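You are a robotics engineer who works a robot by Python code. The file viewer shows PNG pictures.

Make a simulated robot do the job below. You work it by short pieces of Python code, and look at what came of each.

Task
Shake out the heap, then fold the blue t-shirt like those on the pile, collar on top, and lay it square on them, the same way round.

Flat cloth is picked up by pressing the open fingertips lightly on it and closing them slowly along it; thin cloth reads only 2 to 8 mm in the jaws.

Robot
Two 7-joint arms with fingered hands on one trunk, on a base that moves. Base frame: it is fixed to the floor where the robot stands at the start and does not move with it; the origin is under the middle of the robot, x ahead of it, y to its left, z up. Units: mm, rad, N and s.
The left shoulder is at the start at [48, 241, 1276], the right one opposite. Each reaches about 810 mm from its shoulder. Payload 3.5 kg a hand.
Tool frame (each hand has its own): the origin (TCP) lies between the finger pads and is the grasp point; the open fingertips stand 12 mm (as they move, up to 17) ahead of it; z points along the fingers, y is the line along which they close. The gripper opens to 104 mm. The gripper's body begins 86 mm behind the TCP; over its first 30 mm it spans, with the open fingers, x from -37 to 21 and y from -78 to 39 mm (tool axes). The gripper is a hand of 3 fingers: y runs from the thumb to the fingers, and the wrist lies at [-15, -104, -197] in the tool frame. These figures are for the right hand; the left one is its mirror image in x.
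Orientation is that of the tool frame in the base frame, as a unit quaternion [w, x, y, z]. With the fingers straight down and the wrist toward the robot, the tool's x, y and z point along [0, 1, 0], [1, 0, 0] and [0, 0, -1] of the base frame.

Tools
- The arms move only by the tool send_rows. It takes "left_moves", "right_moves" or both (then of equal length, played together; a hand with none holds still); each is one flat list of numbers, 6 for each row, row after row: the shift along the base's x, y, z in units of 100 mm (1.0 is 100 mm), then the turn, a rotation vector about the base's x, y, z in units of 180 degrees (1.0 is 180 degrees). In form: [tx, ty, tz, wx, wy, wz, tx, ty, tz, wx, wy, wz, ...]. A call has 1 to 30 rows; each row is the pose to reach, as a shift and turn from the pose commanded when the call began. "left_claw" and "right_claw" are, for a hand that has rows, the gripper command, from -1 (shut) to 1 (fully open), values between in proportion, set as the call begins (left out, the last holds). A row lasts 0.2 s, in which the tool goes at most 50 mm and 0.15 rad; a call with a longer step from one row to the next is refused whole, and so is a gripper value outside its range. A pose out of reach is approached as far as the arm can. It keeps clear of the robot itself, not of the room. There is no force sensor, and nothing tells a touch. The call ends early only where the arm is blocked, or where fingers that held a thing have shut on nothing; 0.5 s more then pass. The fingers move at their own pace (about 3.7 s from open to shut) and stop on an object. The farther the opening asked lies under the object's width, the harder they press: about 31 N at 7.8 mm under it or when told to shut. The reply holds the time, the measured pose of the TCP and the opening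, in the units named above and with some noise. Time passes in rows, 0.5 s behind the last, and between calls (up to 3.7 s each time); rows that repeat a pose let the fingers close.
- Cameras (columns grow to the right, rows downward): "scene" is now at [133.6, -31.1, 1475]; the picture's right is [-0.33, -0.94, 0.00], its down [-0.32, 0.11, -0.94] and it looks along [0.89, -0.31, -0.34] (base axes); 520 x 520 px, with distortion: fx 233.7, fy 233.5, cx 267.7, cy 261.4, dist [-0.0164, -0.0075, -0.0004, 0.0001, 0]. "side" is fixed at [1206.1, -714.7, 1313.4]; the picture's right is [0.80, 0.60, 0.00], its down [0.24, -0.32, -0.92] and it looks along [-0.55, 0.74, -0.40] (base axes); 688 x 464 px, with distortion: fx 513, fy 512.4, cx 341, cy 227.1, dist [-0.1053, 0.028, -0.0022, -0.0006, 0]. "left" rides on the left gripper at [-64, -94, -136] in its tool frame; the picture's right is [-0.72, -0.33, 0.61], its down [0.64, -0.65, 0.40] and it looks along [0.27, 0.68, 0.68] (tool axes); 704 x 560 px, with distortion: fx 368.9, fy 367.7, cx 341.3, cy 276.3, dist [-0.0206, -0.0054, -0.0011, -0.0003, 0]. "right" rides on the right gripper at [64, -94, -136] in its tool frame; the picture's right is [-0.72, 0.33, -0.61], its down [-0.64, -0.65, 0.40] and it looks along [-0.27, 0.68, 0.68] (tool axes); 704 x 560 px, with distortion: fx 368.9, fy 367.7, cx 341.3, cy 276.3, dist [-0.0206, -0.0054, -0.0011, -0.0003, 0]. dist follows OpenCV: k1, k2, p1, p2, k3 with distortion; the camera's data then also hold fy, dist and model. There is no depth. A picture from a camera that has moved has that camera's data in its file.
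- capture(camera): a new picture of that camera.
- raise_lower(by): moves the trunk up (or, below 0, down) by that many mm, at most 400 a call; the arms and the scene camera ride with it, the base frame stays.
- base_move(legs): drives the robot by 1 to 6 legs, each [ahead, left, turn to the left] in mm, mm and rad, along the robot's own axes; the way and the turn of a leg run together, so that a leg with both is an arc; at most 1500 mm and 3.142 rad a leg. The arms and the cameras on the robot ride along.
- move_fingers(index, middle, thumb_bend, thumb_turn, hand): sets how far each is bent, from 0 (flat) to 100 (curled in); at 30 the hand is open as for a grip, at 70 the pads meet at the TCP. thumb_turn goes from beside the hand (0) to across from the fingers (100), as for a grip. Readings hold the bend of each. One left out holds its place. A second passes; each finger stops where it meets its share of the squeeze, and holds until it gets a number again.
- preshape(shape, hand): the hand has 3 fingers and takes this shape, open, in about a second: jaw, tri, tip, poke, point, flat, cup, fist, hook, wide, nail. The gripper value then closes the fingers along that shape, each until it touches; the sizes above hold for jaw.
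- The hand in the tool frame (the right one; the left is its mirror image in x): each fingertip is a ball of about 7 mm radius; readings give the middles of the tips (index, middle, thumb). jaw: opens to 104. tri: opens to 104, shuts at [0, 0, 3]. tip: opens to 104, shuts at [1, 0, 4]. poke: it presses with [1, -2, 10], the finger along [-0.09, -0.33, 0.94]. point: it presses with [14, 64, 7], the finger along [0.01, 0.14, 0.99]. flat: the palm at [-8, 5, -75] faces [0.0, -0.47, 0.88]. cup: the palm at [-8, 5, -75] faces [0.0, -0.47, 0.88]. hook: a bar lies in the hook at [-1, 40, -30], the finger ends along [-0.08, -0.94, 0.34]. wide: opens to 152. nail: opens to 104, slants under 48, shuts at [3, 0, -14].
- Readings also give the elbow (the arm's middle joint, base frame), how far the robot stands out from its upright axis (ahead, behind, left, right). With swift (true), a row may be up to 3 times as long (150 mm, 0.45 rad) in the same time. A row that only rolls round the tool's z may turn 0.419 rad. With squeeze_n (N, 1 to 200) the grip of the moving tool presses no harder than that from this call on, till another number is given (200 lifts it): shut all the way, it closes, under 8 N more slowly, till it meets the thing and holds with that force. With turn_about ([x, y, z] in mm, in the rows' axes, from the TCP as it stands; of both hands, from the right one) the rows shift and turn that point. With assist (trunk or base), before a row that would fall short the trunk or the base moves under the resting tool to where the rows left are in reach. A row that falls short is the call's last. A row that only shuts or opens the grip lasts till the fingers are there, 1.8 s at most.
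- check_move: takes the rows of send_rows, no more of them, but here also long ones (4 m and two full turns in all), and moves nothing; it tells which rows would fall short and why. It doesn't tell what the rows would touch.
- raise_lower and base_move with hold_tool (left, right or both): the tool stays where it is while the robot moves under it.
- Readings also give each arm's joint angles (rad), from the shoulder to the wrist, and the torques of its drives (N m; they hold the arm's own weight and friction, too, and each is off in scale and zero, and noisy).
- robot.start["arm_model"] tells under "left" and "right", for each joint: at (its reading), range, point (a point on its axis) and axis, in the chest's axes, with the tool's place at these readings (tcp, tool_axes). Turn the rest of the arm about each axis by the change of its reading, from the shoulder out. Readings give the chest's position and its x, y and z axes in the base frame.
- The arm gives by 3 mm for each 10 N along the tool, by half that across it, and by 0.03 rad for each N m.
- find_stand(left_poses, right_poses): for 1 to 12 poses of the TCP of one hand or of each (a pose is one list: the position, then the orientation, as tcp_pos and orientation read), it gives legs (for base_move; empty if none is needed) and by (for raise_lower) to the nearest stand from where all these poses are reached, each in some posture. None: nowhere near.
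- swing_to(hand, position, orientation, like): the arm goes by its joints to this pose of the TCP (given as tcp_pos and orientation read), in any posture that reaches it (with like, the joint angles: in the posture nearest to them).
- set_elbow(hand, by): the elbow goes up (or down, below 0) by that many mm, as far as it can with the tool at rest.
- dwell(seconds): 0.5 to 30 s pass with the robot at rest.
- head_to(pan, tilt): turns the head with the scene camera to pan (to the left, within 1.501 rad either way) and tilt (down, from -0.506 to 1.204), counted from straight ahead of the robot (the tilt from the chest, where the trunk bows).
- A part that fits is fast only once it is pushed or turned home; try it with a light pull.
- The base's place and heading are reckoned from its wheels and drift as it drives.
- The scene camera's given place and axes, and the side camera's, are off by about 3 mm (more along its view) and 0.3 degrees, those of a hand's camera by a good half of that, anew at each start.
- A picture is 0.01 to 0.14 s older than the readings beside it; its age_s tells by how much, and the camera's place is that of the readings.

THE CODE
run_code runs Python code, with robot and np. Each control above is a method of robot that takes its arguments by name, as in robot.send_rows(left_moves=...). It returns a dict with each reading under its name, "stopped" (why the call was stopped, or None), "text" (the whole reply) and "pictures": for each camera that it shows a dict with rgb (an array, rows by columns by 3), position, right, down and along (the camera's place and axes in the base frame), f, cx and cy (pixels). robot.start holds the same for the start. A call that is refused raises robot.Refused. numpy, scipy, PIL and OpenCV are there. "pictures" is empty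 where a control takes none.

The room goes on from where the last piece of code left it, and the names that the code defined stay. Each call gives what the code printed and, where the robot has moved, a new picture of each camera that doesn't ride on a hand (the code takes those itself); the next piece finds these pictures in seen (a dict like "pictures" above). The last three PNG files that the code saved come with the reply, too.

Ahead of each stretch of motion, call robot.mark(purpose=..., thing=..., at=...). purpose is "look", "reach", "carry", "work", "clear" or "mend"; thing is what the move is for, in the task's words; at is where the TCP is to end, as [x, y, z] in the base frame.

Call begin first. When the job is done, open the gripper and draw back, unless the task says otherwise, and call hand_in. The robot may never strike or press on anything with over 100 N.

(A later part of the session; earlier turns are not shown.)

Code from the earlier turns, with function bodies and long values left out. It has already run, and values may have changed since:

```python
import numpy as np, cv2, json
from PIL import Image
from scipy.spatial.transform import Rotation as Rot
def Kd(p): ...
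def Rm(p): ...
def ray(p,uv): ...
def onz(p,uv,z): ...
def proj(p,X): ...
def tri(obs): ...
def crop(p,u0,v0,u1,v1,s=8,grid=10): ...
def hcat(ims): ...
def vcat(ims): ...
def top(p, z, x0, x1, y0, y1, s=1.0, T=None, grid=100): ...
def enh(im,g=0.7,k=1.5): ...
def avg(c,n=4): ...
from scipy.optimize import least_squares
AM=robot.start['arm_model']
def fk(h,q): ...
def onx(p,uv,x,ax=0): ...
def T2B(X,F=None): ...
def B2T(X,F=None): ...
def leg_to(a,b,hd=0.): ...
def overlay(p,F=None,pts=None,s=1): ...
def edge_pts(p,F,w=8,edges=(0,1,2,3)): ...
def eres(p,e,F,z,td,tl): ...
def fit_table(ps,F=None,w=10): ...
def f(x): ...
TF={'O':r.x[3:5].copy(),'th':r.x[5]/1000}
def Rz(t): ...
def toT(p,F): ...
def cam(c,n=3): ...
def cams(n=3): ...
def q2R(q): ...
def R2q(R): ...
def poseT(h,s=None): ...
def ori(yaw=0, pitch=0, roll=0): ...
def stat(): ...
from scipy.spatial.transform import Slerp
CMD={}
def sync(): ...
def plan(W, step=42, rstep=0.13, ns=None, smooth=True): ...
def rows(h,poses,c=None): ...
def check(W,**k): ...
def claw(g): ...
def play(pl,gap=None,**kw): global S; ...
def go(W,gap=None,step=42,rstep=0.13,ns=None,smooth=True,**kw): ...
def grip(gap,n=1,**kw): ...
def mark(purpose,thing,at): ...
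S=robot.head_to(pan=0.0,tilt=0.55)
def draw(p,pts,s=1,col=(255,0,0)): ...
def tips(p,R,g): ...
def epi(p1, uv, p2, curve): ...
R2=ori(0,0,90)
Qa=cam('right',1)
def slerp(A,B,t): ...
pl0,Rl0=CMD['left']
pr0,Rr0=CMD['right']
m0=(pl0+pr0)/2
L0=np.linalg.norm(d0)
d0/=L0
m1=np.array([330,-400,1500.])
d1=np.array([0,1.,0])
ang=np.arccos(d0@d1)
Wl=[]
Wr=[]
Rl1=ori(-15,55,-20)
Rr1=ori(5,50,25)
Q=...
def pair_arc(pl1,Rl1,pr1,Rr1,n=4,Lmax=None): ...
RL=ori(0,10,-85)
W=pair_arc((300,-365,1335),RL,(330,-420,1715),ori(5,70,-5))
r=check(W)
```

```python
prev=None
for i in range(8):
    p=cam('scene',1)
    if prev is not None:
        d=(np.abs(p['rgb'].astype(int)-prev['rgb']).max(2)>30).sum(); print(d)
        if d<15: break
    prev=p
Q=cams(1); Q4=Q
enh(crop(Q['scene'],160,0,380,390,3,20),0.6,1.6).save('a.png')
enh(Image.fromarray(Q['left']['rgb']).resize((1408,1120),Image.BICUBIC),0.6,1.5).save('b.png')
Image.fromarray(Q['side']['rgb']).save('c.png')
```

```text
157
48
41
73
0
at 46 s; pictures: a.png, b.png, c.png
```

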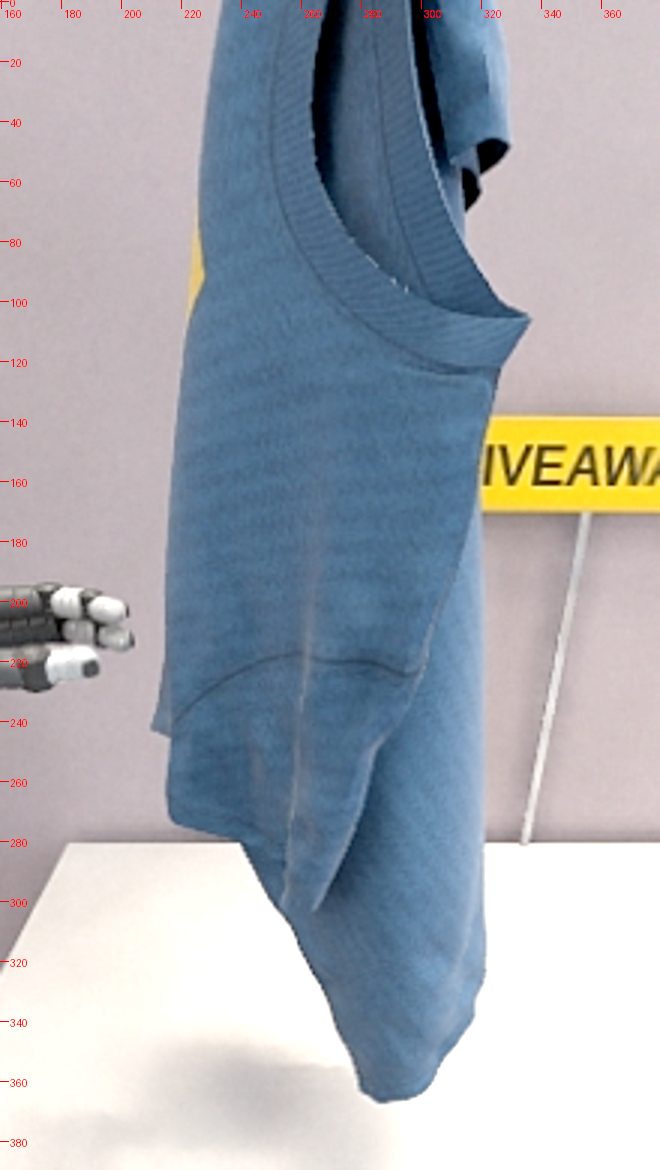

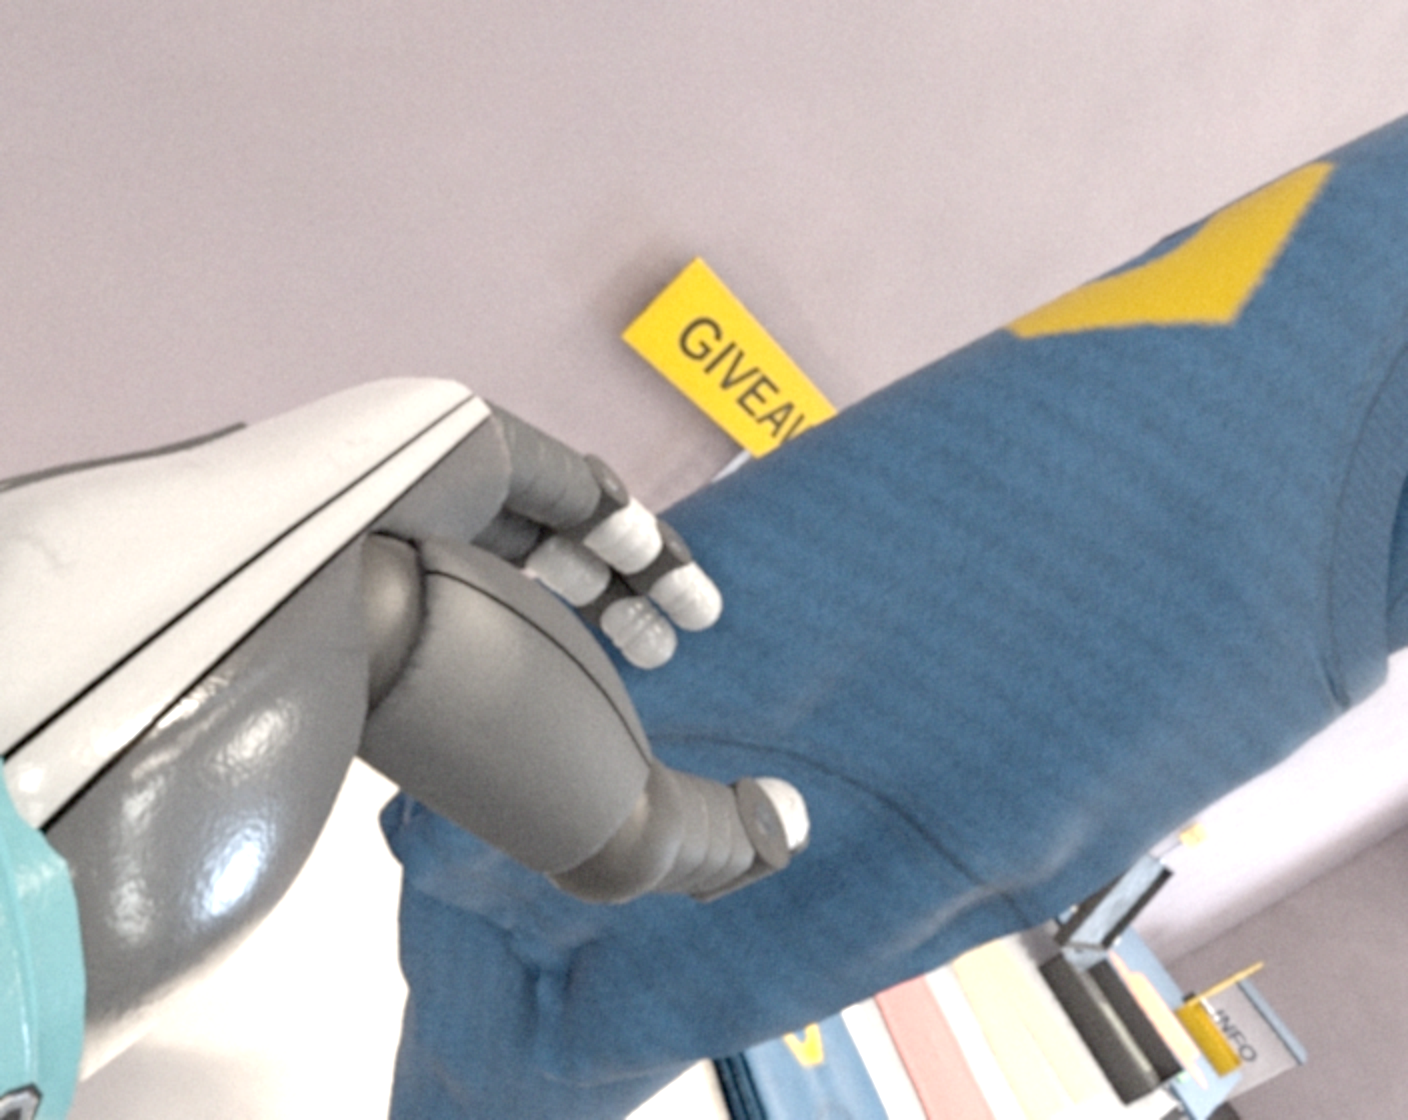

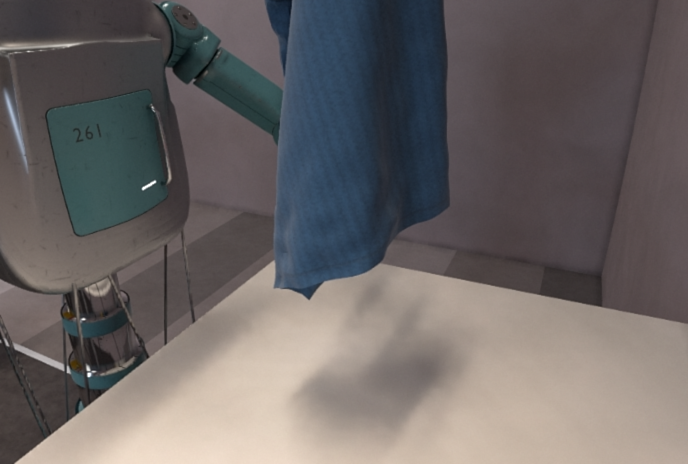

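```python
print('shoulder',tri([(Q['scene'],(298,223)),(Q['left'],(515,463))]))
print('neck',tri([(Q['scene'],(325,123)),(Q['left'],(675,355))]))
print('hex',tri([(Q['scene'],(227,91)),(Q['left'],(617,162))]))
cv=[(326,369),(360,368),(400,377),(445,402),(480,432),(515,463)]
for uv in[(217,241),(230,228),(245,219),(260,217),(280,220)]: print(uv,epi(Q['scene'],uv,Q['left'],cv))
def chest(s=None):
    s=s or S; return B2T(s['chest position']), Rz(-TF['th'])@np.array(s['chest axes']).T
def chest_at(a,b,hd,z=1278,pit=0.076):
    R=Rz(np.radians(hd))@Rot.from_rotvec([0,pit,0]).as_matrix()
    return np.array([a,b,z])+Rz(np.radians(hd))@np.array([360*np.sin(pit),0,0]),R
def ik(h,p,R,C=None,q0=None,w=0.5):
    C=C or chest(); pc=C[1].T@(np.array(p,float)-C[0]); Rc=C[1].T@R
    lo,hi=np.array(AM[h]['range']).T; q0=np.clip(S[h+'_joint angles'] if q0 is None else q0,lo+.011,hi-.011)
    def f(q):
        t,Rq,_=fk(h,q); return np.concatenate([t-pc,200*Rot.from_matrix(Rq@Rc.T).as_rotvec(),w*(q-q0)])
    r=least_squares(f,q0,bounds=(lo+.01,hi-.01),max_nfev=60)
    pts=fk(h,r.x)[2]
    return r.x,np.linalg.norm(r.fun[:6]),pts
for pos in[(330,-420,1620),(330,-500,1620),(330,-580,1620)]:
  for yaw in(-25,-45,-65):
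    print(pos,yaw,[(pit,round(ik('right',pos,ori(yaw,pit,0))[1])) for pit in(30,45,60,75)])
for pos in[(250,-400,1240),(270,-470,1240),(330,-350,1240)]:
    print(pos,[(yaw,round(ik('left',pos,ori(yaw,0,-90))[1]),np.round(ik('left',pos,ori(yaw,0,-90))[2][5]).tolist()) for yaw in(30,60,80,100)])
```

```text
shoulder (array([ 244.2, -448.3, 1330. ]), [0.8069692540209472, 0.8069692540209936])
neck (array([ 252.3, -472.5, 1454.2]), [1.7648999149706888, 1.7648999149706894])
hex (array([ 322.5, -351.4, 1489.1]), [0.192611200941583, 0.19261120094175724])
(217, 241) (array([ 311.2, -318.9, 1280.9]), 10.366497828122018, array([326., 369.]))
(230, 228) (array([ 321.5, -339.3, 1290. ]), 0.023887680346250197, array([341.7, 368.5]))
(245, 219) (array([ 307.3, -368.1, 1312.3]), 0.05833430710462447, array([399. , 376.8]))
(260, 217) (array([ 285.9, -394. , 1323.8]), 0.20321654302982803, array([445., 402.]))
(280, 220) (array([ 297.7, -426.2, 1314.3]), 0.0014761012134605466, array([445., 402.]))
(330, -420, 1620) -25 [(30, 28), (45, 0), (60, 0), (75, 0)]
(330, -420, 1620) -45 [(30, 60), (45, 39), (60, 19), (75, 1)]
(330, -420, 1620) -65 [(30, 97), (45, 81), (60, 64), (75, 45)]
(330, -500, 1620) -25 [(30, 6), (45, 0), (60, 0), (75, 0)]
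(330, -500, 1620) -45 [(30, 33), (45, 7), (60, 0), (75, 0)]
(330, -500, 1620) -65 [(30, 67), (45, 46), (60, 25), (75, 4)]
(330, -580, 1620) -25 [(30, 0), (45, 0), (60, 0), (75, 0)]
(330, -580, 1620) -45 [(30, 13), (45, 0), (60, 0), (75, 0)]
(330, -580, 1620) -65 [(30, 44), (45, 19), (60, 0), (75, 0)]
(250, -400, 1240) [(30, 0, [235.0, 124.0, -35.0]), (60, 0, [201.0, 14.0, -38.0]), (80, 0, [212.0, -63.0, -37.0]), (100, 9, [247.0, -122.0, -41.0])]
(270, -470, 1240) [(30, 0, [255.0, 54.0, -34.0]), (60, 0, [222.0, -56.0, -36.0]), (80, 0, [233.0, -133.0, -35.0]), (100, 42, [259.0, -150.0, -59.0])]
(330, -350, 1240) [(30, 0, [314.0, 175.0, -29.0]), (60, 0, [281.0, 64.0, -32.0]), (80, 0, [292.0, -13.0, -31.0]), (100, 0, [328.0, -81.0, -28.0])]
at 46 s; pictures: none, as the robot has not moved
```

```python
for pos in[(370,-500,1590),(370,-540,1590)]:
    print(pos,[(yaw,round(ik('right',pos,ori(yaw,72,-5))[1])) for yaw in(-45,-55,-65)])
W={'right':[((360,-490,1650),ori(-25,71,-5)),((370,-540,1590),ori(-58,72,-5))],
   'left':[((250,-320,1280),ori(20,0,-90)),((235,-400,1215),ori(50,0,-90))]}
r=check(W,rstep=0.08)
if 'every row is in reach' in r['text']:
    mark('reach','the t-shirt\'s free shoulder',(235,-400,1215))
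    go(W,rstep=0.08)
    stat()
```

```text
(370, -500, 1590) [(-45, 0), (-55, 0), (-65, 14)]
(370, -540, 1590) [(-45, 0), (-55, 0), (-65, 0)]
15 rows: left hand would fall short: row 8, 9, 10, 11, 12, 13, 14, 15 (row 8: joint 4 at its end (1 is at the shoulder); short by 10.0 mm and 0.052 rad; another posture of the arm reaches the last pose; with assist the robot looks for a place from which the rows are in reach)
left fingertips at the last pose, as now bent (base frame): [[782.0, -221.0, 1221.0], [782.0, -220.0, 1204.0], [754.0, -274.0, 1215.0]]
right fingertips at the last pose, as now bent (base frame): [[934.0, -350.0, 1589.0], [922.0, -364.0, 1592.0], [926.0, -354.0, 1581.0]]
at 46 s; pictures: scene, side
```

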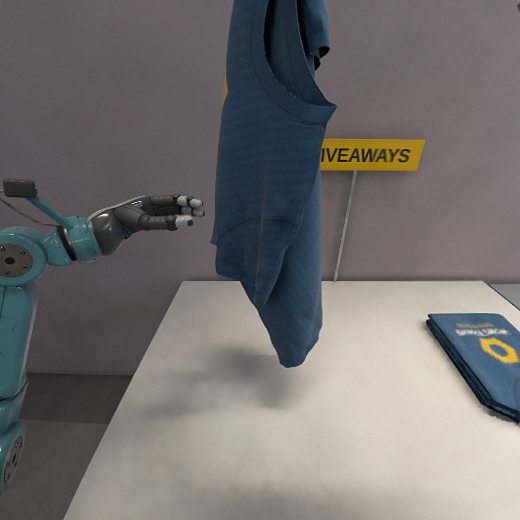

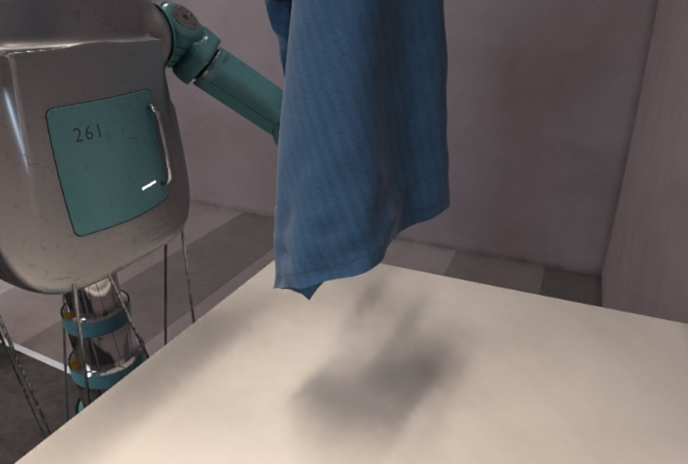

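```python
W={'right':[((370,-490,1650),ori(-25,71,-5)),((395,-545,1590),ori(-58,72,-5))],
   'left':[((285,-315,1280),ori(15,0,-90)),((280,-385,1215),ori(35,0,-90))]}
r=check(W,rstep=0.08)
def ok(r): return 'every row is in reach' in r['text'] and 'fall short' not in r['text']
def settle(c='scene',n=10):
    prev=None
    for i in range(n):
        p=cam(c,1)
        if prev is not None and (np.abs(p['rgb'].astype(int)-prev['rgb']).max(2)>30).sum()<10: break
        prev=p
if ok(r):
    mark('reach','the t-shirt\'s free shoulder',(280,-385,1215))
    go(W,rstep=0.08)
    stat(); settle(); Q=cams(1)
    enh(crop(Q['scene'],200,20,440,400,3,20),0.6,1.6).save('a.png')
    enh(Image.fromarray(Q['left']['rgb']).resize((1408,1120),Image.BICUBIC),0.6,1.5).save('b.png')
```

```text
15 rows: every row is in reach
left fingertips at the last pose, as now bent (base frame): [[828.0, -202.0, 1221.0], [829.0, -201.0, 1204.0], [787.0, -245.0, 1215.0]]
right fingertips at the last pose, as now bent (base frame): [[960.0, -349.0, 1589.0], [948.0, -363.0, 1592.0], [951.0, -353.0, 1581.0]]
t 49.6 stopped None base [-195.1 -401.4] -0.4 chest [-171.1 -404.5 1278.1] pitch 0.075 -0.077
left [ 280.9 -385.9 1215.4] z [0.57, -0.82, -0.0] y [0.82, 0.57, 0.0] gap 46.0 q [0.37, 0.14, -0.6, 2.37, -0.27, -1.06, 1.99] tq [8.03, 0.3, 2.08, 3.35, -0.01, 0.96, -0.01] elb [ -39.5 -138.4  995. ]
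right [ 395.3 -545.8 1590.1] z [0.48, -0.82, -0.32] y [0.24, -0.22, 0.94] gap 0.0 q [2.23, -0.23, -1.55, 0.58, 0.0, -1.72, 0.99] tq [12.56, 4.36, 2.01, -1.11, -0.98, 0.37, 0.16] elb [  87.8 -550.6 1435. ]
at 51 s; pictures: scene, side, a.png, b.png
```

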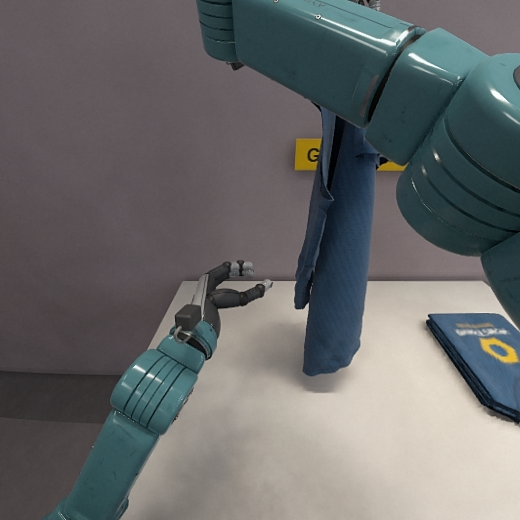

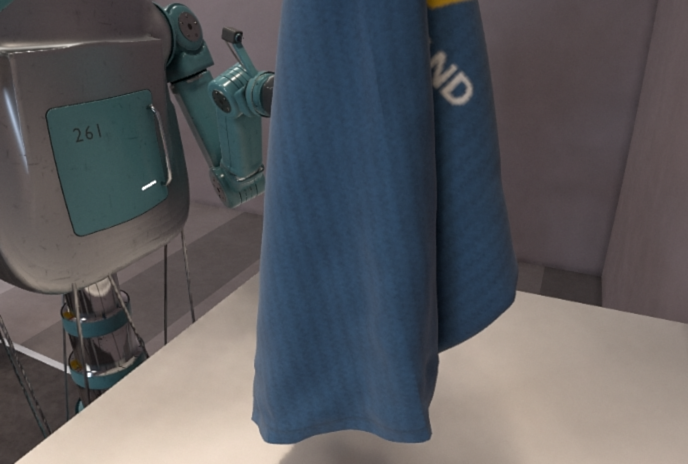

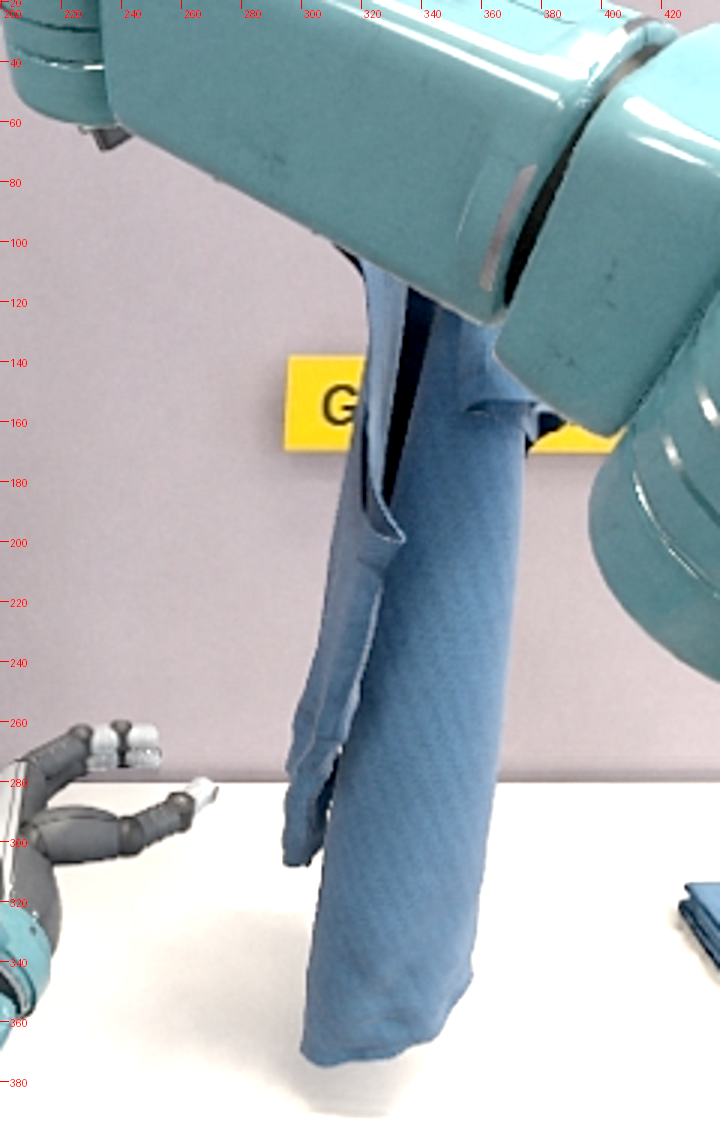

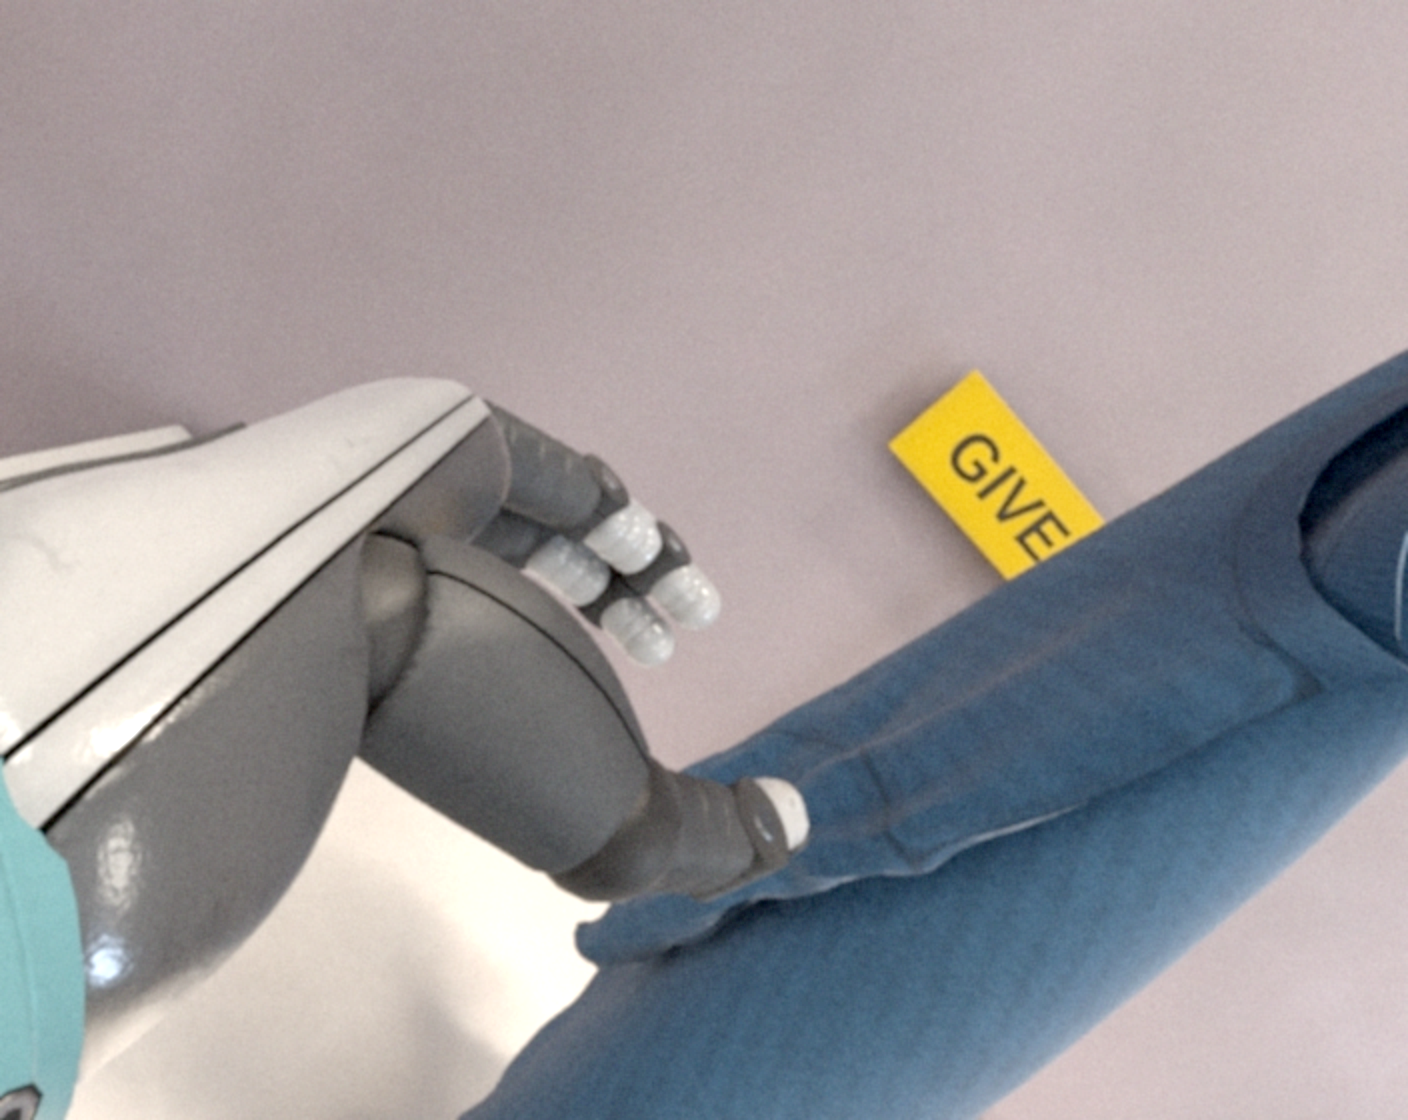

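```python
settle(); Q=cams(2); Q5=Q
hcat([enh(crop(Q['scene'],285,190,345,315,7),0.6,1.7),enh(crop(Q['left'],380,340,520,460,6),0.6,1.6)]).save('a.png')
```

```text
at 54 s; pictures: a.png
```

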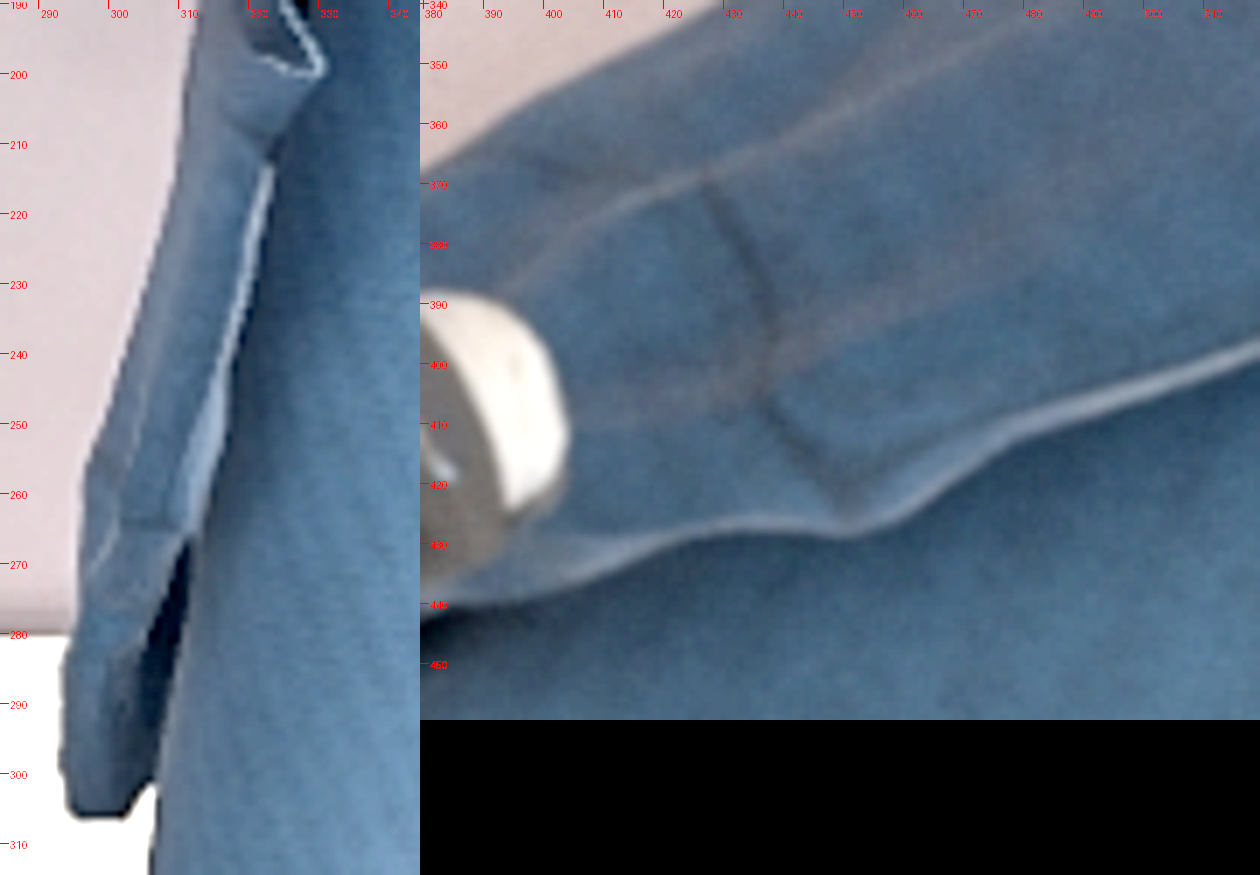

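```python
print('shoulder',tri([(Q['scene'],(310,265)),(Q['left'],(450,421))]))
print('front bulge',tri([(Q['scene'],(302,264)),(Q['left'],(437,400))]))
print('front bulge2',tri([(Q['scene'],(301,257)),(Q['left'],(427,369))]))
print('neck',tri([(Q['scene'],(322.5,212)),(Q['left'],(652,345))]))
for yaw in(50,60,70,80): 
    print(yaw); check({'left':[((285,-440,1215),ori(yaw-10,0,-90)),((310,-480,1215),ori(yaw,0,-90)),((345,-495,1215),ori(yaw,0,-90))]})
```

```text
shoulder (array([ 340.4, -492.7, 1200.4]), [0.4617273734845928, 0.4617273734847301])
front bulge (array([ 342.3, -475.8, 1203. ]), [1.6392893872388878, 1.639289387238986])
front bulge2 (array([ 381.3, -477.2, 1199.5]), [4.5939050253744815, 4.593905025374461])
neck (array([ 308.6, -498. , 1322.8]), [1.5180250155585029, 1.518025015558369])
50
5 rows: every row is in reach
left fingertips at the last pose, as now bent (base frame): [[910.0, -289.0, 1221.0], [911.0, -289.0, 1204.0], [882.0, -342.0, 1215.0]]
60
6 rows: every row is in reach
left fingertips at the last pose, as now bent (base frame): [[906.0, -287.0, 1221.0], [906.0, -286.0, 1204.0], [887.0, -344.0, 1215.0]]
70
7 rows: every row is in reach
left fingertips at the last pose, as now bent (base frame): [[901.0, -285.0, 1221.0], [901.0, -284.0, 1204.0], [892.0, -344.0, 1215.0]]
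80
8 rows: every row is in reach
left fingertips at the last pose, as now bent (base frame): [[896.0, -284.0, 1221.0], [896.0, -283.0, 1204.0], [898.0, -344.0, 1215.0]]
at 54 s; pictures: scene, side
```

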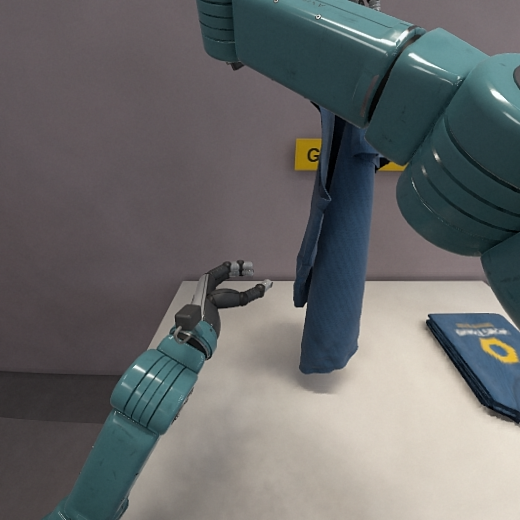

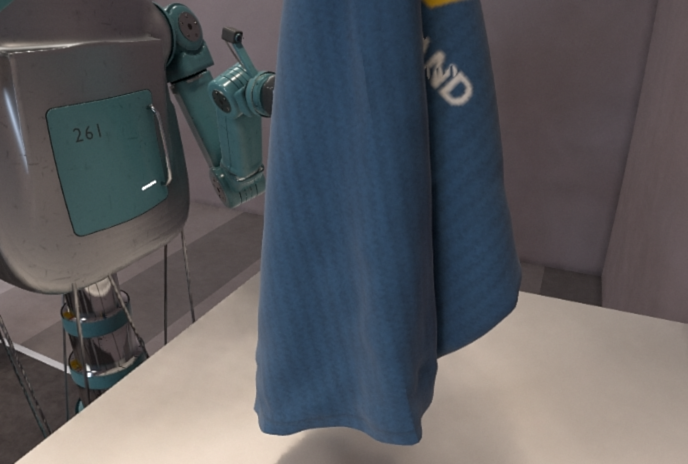

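```python
W={'left':[((288,-455,1212),ori(70,0,-90)),((318,-482,1210),ori(80,0,-90)),((357,-487,1210),ori(80,0,-90))]}
if ok(check(W,step=[35,30,20])):
    mark('reach','the t-shirt\'s free shoulder',(357,-487,1210))
    go(W,gap={'left':41},step=[35,30,20])
    stat(); Q=cams(1)
    hcat([enh(crop(Q['scene'],260,190,360,315,5),0.6,1.7),enh(Image.fromarray(Q['left']['rgb']),0.6,1.6)]).save('a.png')
```

```text
9 rows: every row is in reach
left fingertips at the last pose, as now bent (base frame): [[906.0, -274.0, 1216.0], [906.0, -273.0, 1199.0], [908.0, -334.0, 1210.0]]
t 57.1 stopped None base [-195.1 -401.5] -0.4 chest [-170.7 -404.4 1277.2] pitch 0.076 -0.077
left [ 357.8 -487.9 1209.8] z [0.99, -0.17, 0.0] y [0.17, 0.99, -0.0] gap 38.3 q [1.15, -0.32, -1.32, 1.29, -0.68, -1.94, 2.9] tq [11.51, -2.27, 4.8, 2.37, -0.51, 0.29, -0.03] elb [  96.5 -285.  1148. ]
right [ 396.  -545.9 1589.5] z [0.48, -0.82, -0.31] y [0.24, -0.22, 0.95] gap 0.0 q [2.23, -0.23, -1.55, 0.58, 0.0, -1.72, 0.99] tq [13.58, 3.2, 2.2, -1.01, -0.97, 0.41, 0.14] elb [  87.1 -549.4 1435. ]
at 58 s; pictures: scene, side, a.png
```

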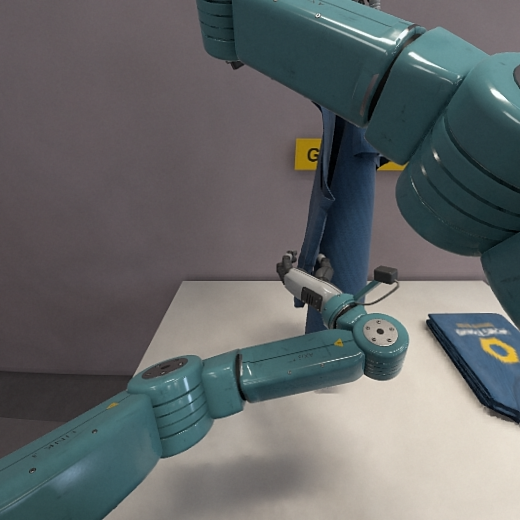

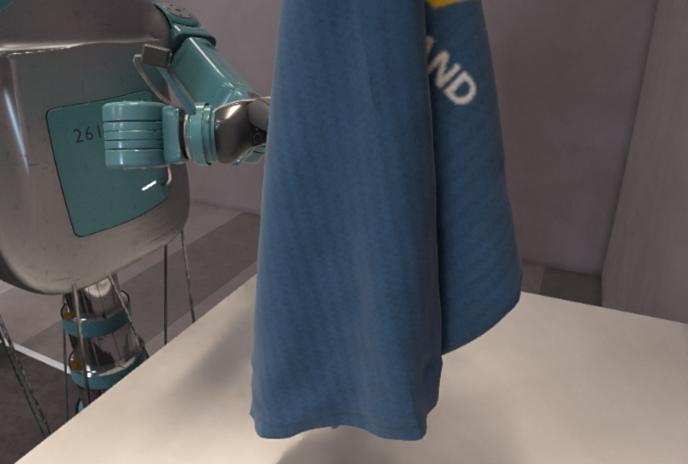

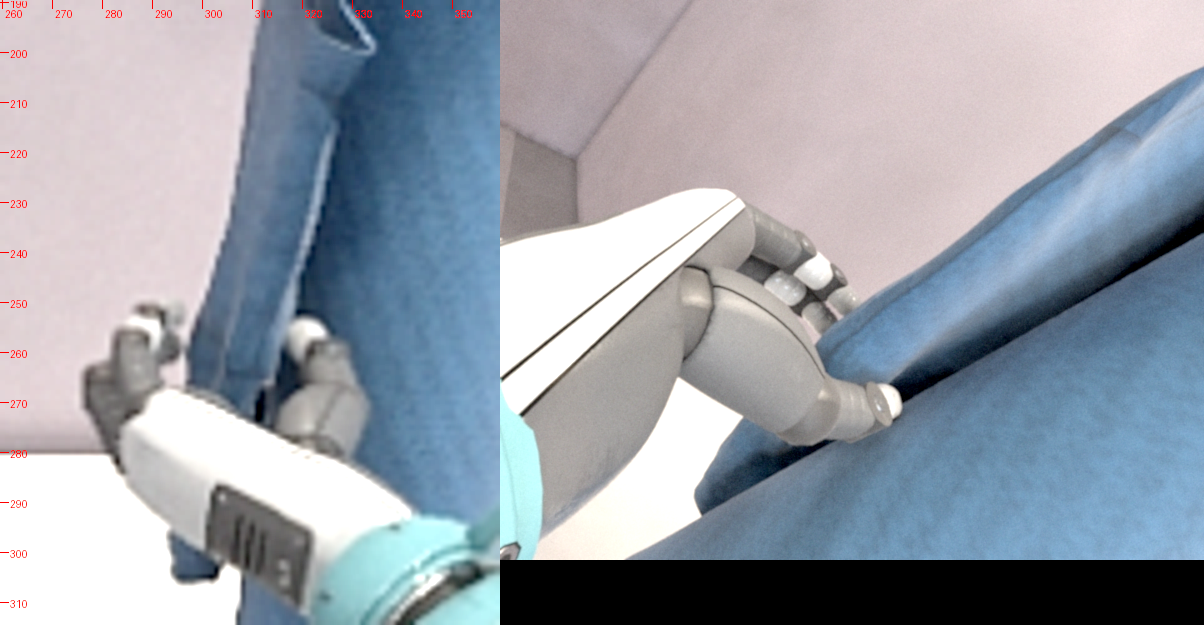

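```python
W=pair_arc((330,-207,1520),ori(-5,50,-25),(330,-593,1520),ori(5,50,25))
if ok(check(W,step=38)):
    grip({'left':0})
    mark('work','shake out the t-shirt',(330,-593,1520))
    go(W,step=38)
    stat(); Q=cams(1)
    hcat([Image.fromarray(Q['left']['rgb']),Image.fromarray(Q['right']['rgb'])]).save('a.png')
    enh(crop(Q['scene'],60,20,480,400,3,20),0.6,1.6).save('b.png')
```

```text
12 rows: every row is in reach
left fingertips at the last pose, as now bent (base frame): [[835.0, -31.0, 1539.0], [833.0, -15.0, 1531.0], [801.0, -48.0, 1499.0]]
right fingertips at the last pose, as now bent (base frame): [[901.0, -406.0, 1520.0], [908.0, -421.0, 1514.0], [898.0, -413.0, 1512.0]]
t 64.3 stopped None base [-195.1 -401.5] -0.4 chest [-170.7 -404.4 1277.6] pitch 0.075 -0.077
left [ 330.3 -208.2 1520.2] z [0.74, -0.34, -0.58] y [0.67, 0.27, 0.69] gap 0.0 q [1.79, 0.68, -0.65, 1.89, 0.73, -1.53, 1.14] tq [11.23, 1.09, 4.74, -0.89, -0.54, 0.91, 0.12] elb [  90.5   10.6 1334. ]
right [ 330.7 -593.8 1520.4] z [0.74, 0.34, -0.59] y [0.67, -0.26, 0.69] gap 0.0 q [1.86, 0.71, -0.77, 1.88, 0.77, -1.48, 1.2] tq [11.09, -0.98, 4.48, -1.26, -0.59, 0.6, 0.08] elb [  78.4 -828.3 1347. ]
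at 65 s; pictures: scene, side, a.png, b.png
```

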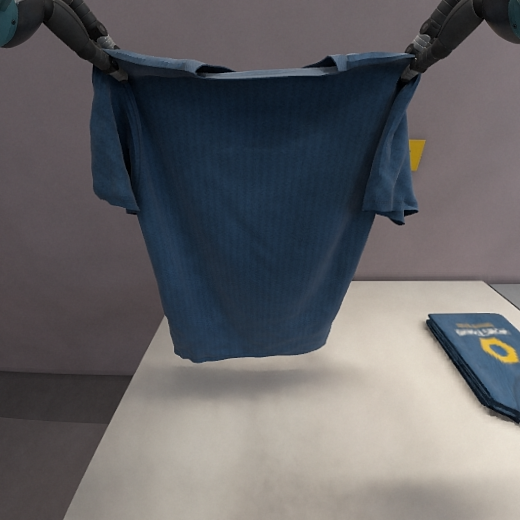

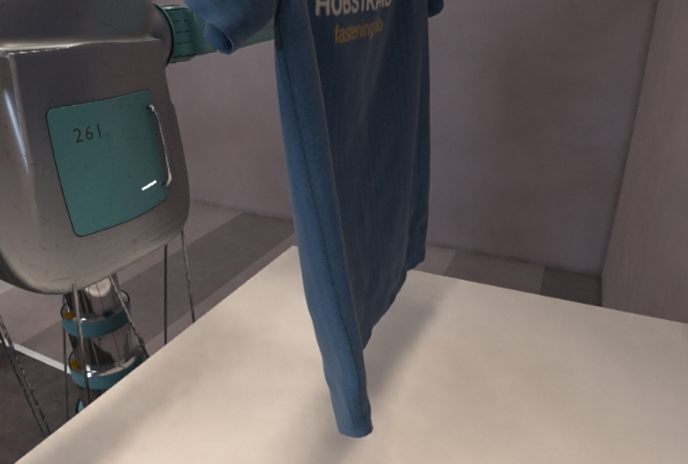

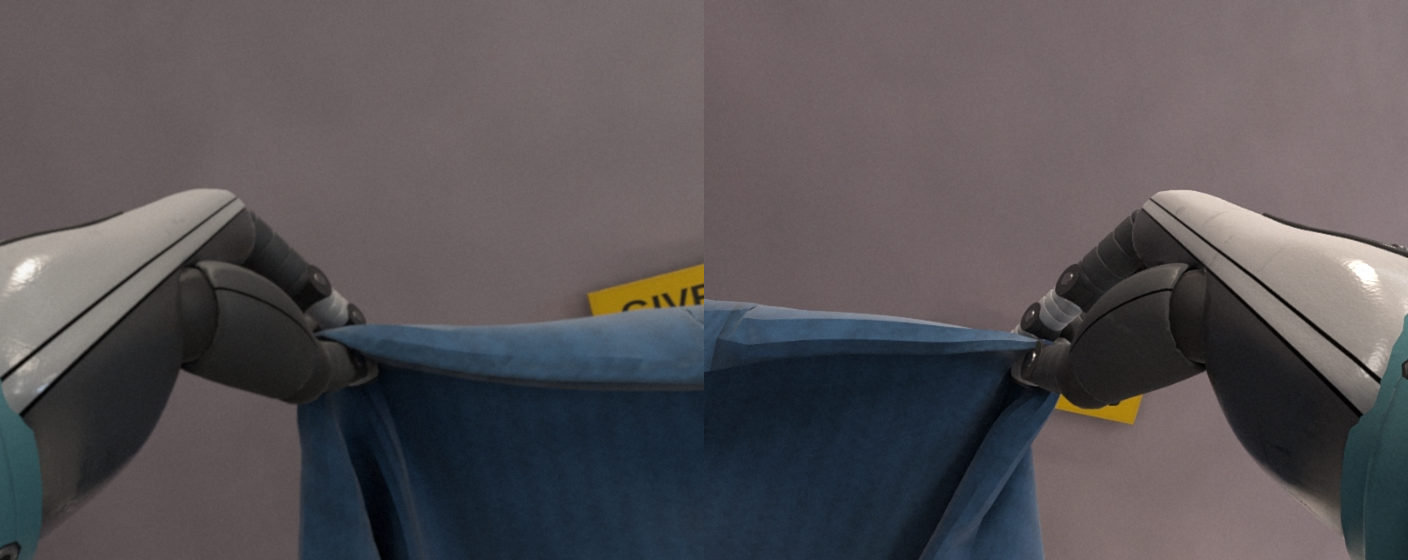

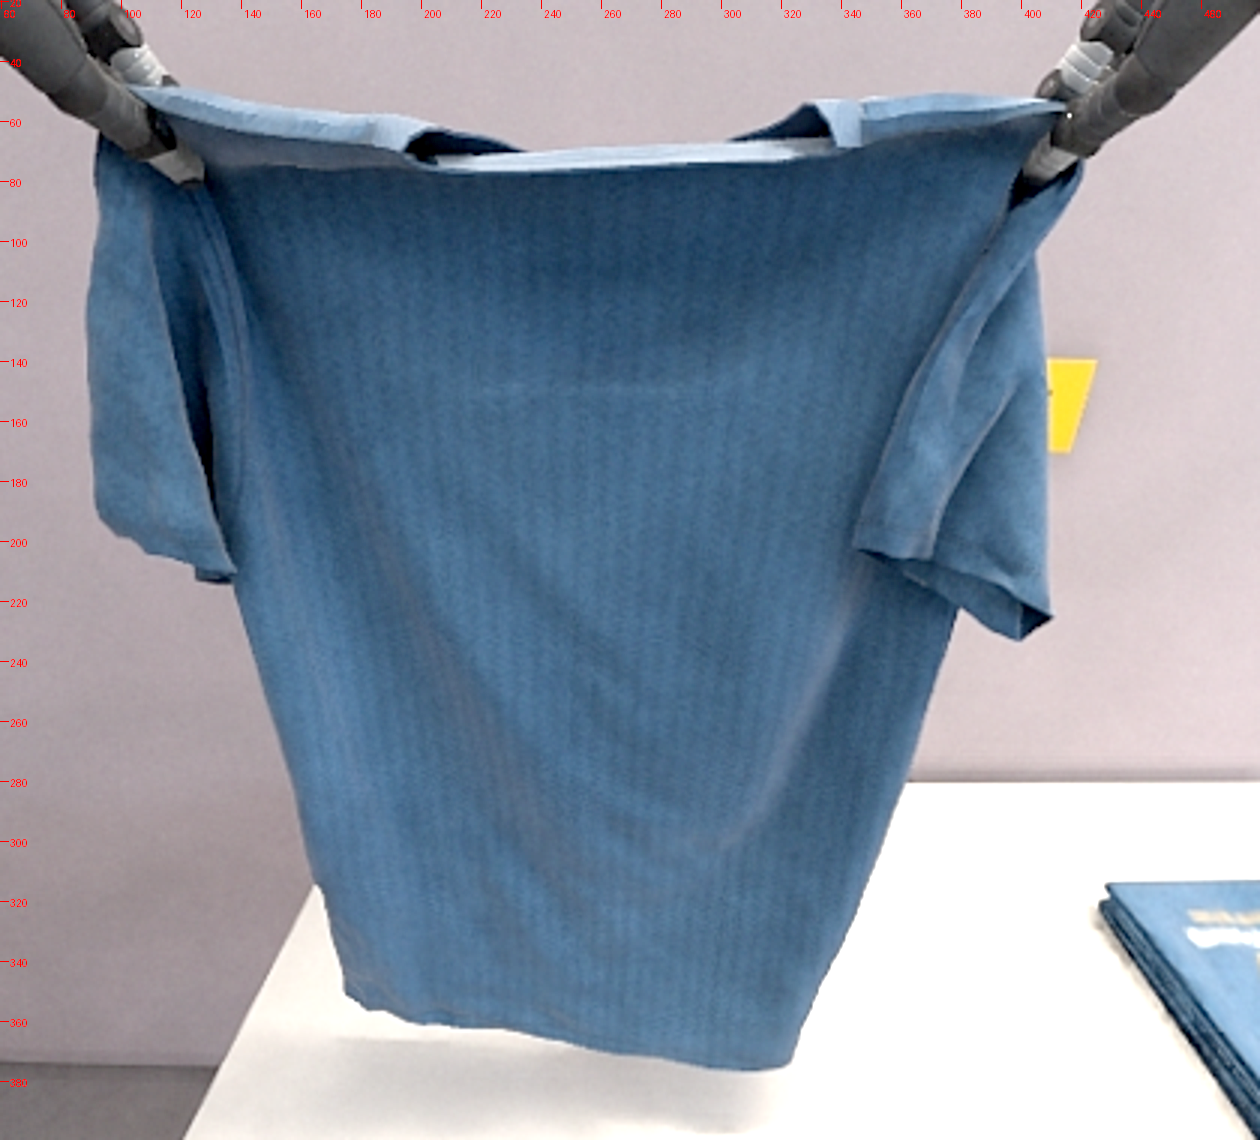

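```python
mark('work','shake out the t-shirt',CMD['right'][0])
sh=[(25,0,55),(-10,0,-10),(25,0,55),(-10,0,-10),(0,0,0),(0,0,0)]
play({h:[(CMD[h][0]+np.array(d),CMD[h][1]) for d in sh] for h in CMD},swift=True)
stat(); settle(n=14); Q=cams(2); Q6=Q
enh(crop(Q['scene'],60,20,520,440,3,20),0.6,1.6).save('a.png')
enh(crop(Q['side'],180,0,480,464,2,20),0.6,1.6).save('b.png')
```

```text
t 66.6 stopped None base [-195.1 -401.5] -0.4 chest [-171.6 -404.4 1278.2] pitch 0.075 -0.076
left [ 330.2 -207.5 1519.5] z [0.74, -0.33, -0.58] y [0.67, 0.27, 0.7] gap 0.0 q [1.78, 0.68, -0.65, 1.9, 0.73, -1.53, 1.13] tq [11.79, 1.42, 4.61, -1.04, -0.46, 0.71, 0.1] elb [  90.7   11.6 1333. ]
right [ 329.7 -593.6 1520.1] z [0.74, 0.34, -0.59] y [0.67, -0.26, 0.69] gap 0.0 q [1.85, 0.71, -0.76, 1.88, 0.76, -1.48, 1.2] tq [10.82, -0.15, 4.65, -0.79, -0.7, 0.61, 0.15] elb [  79.6 -827.6 1346. ]
at 69 s; pictures: scene, side, a.png, b.png
```

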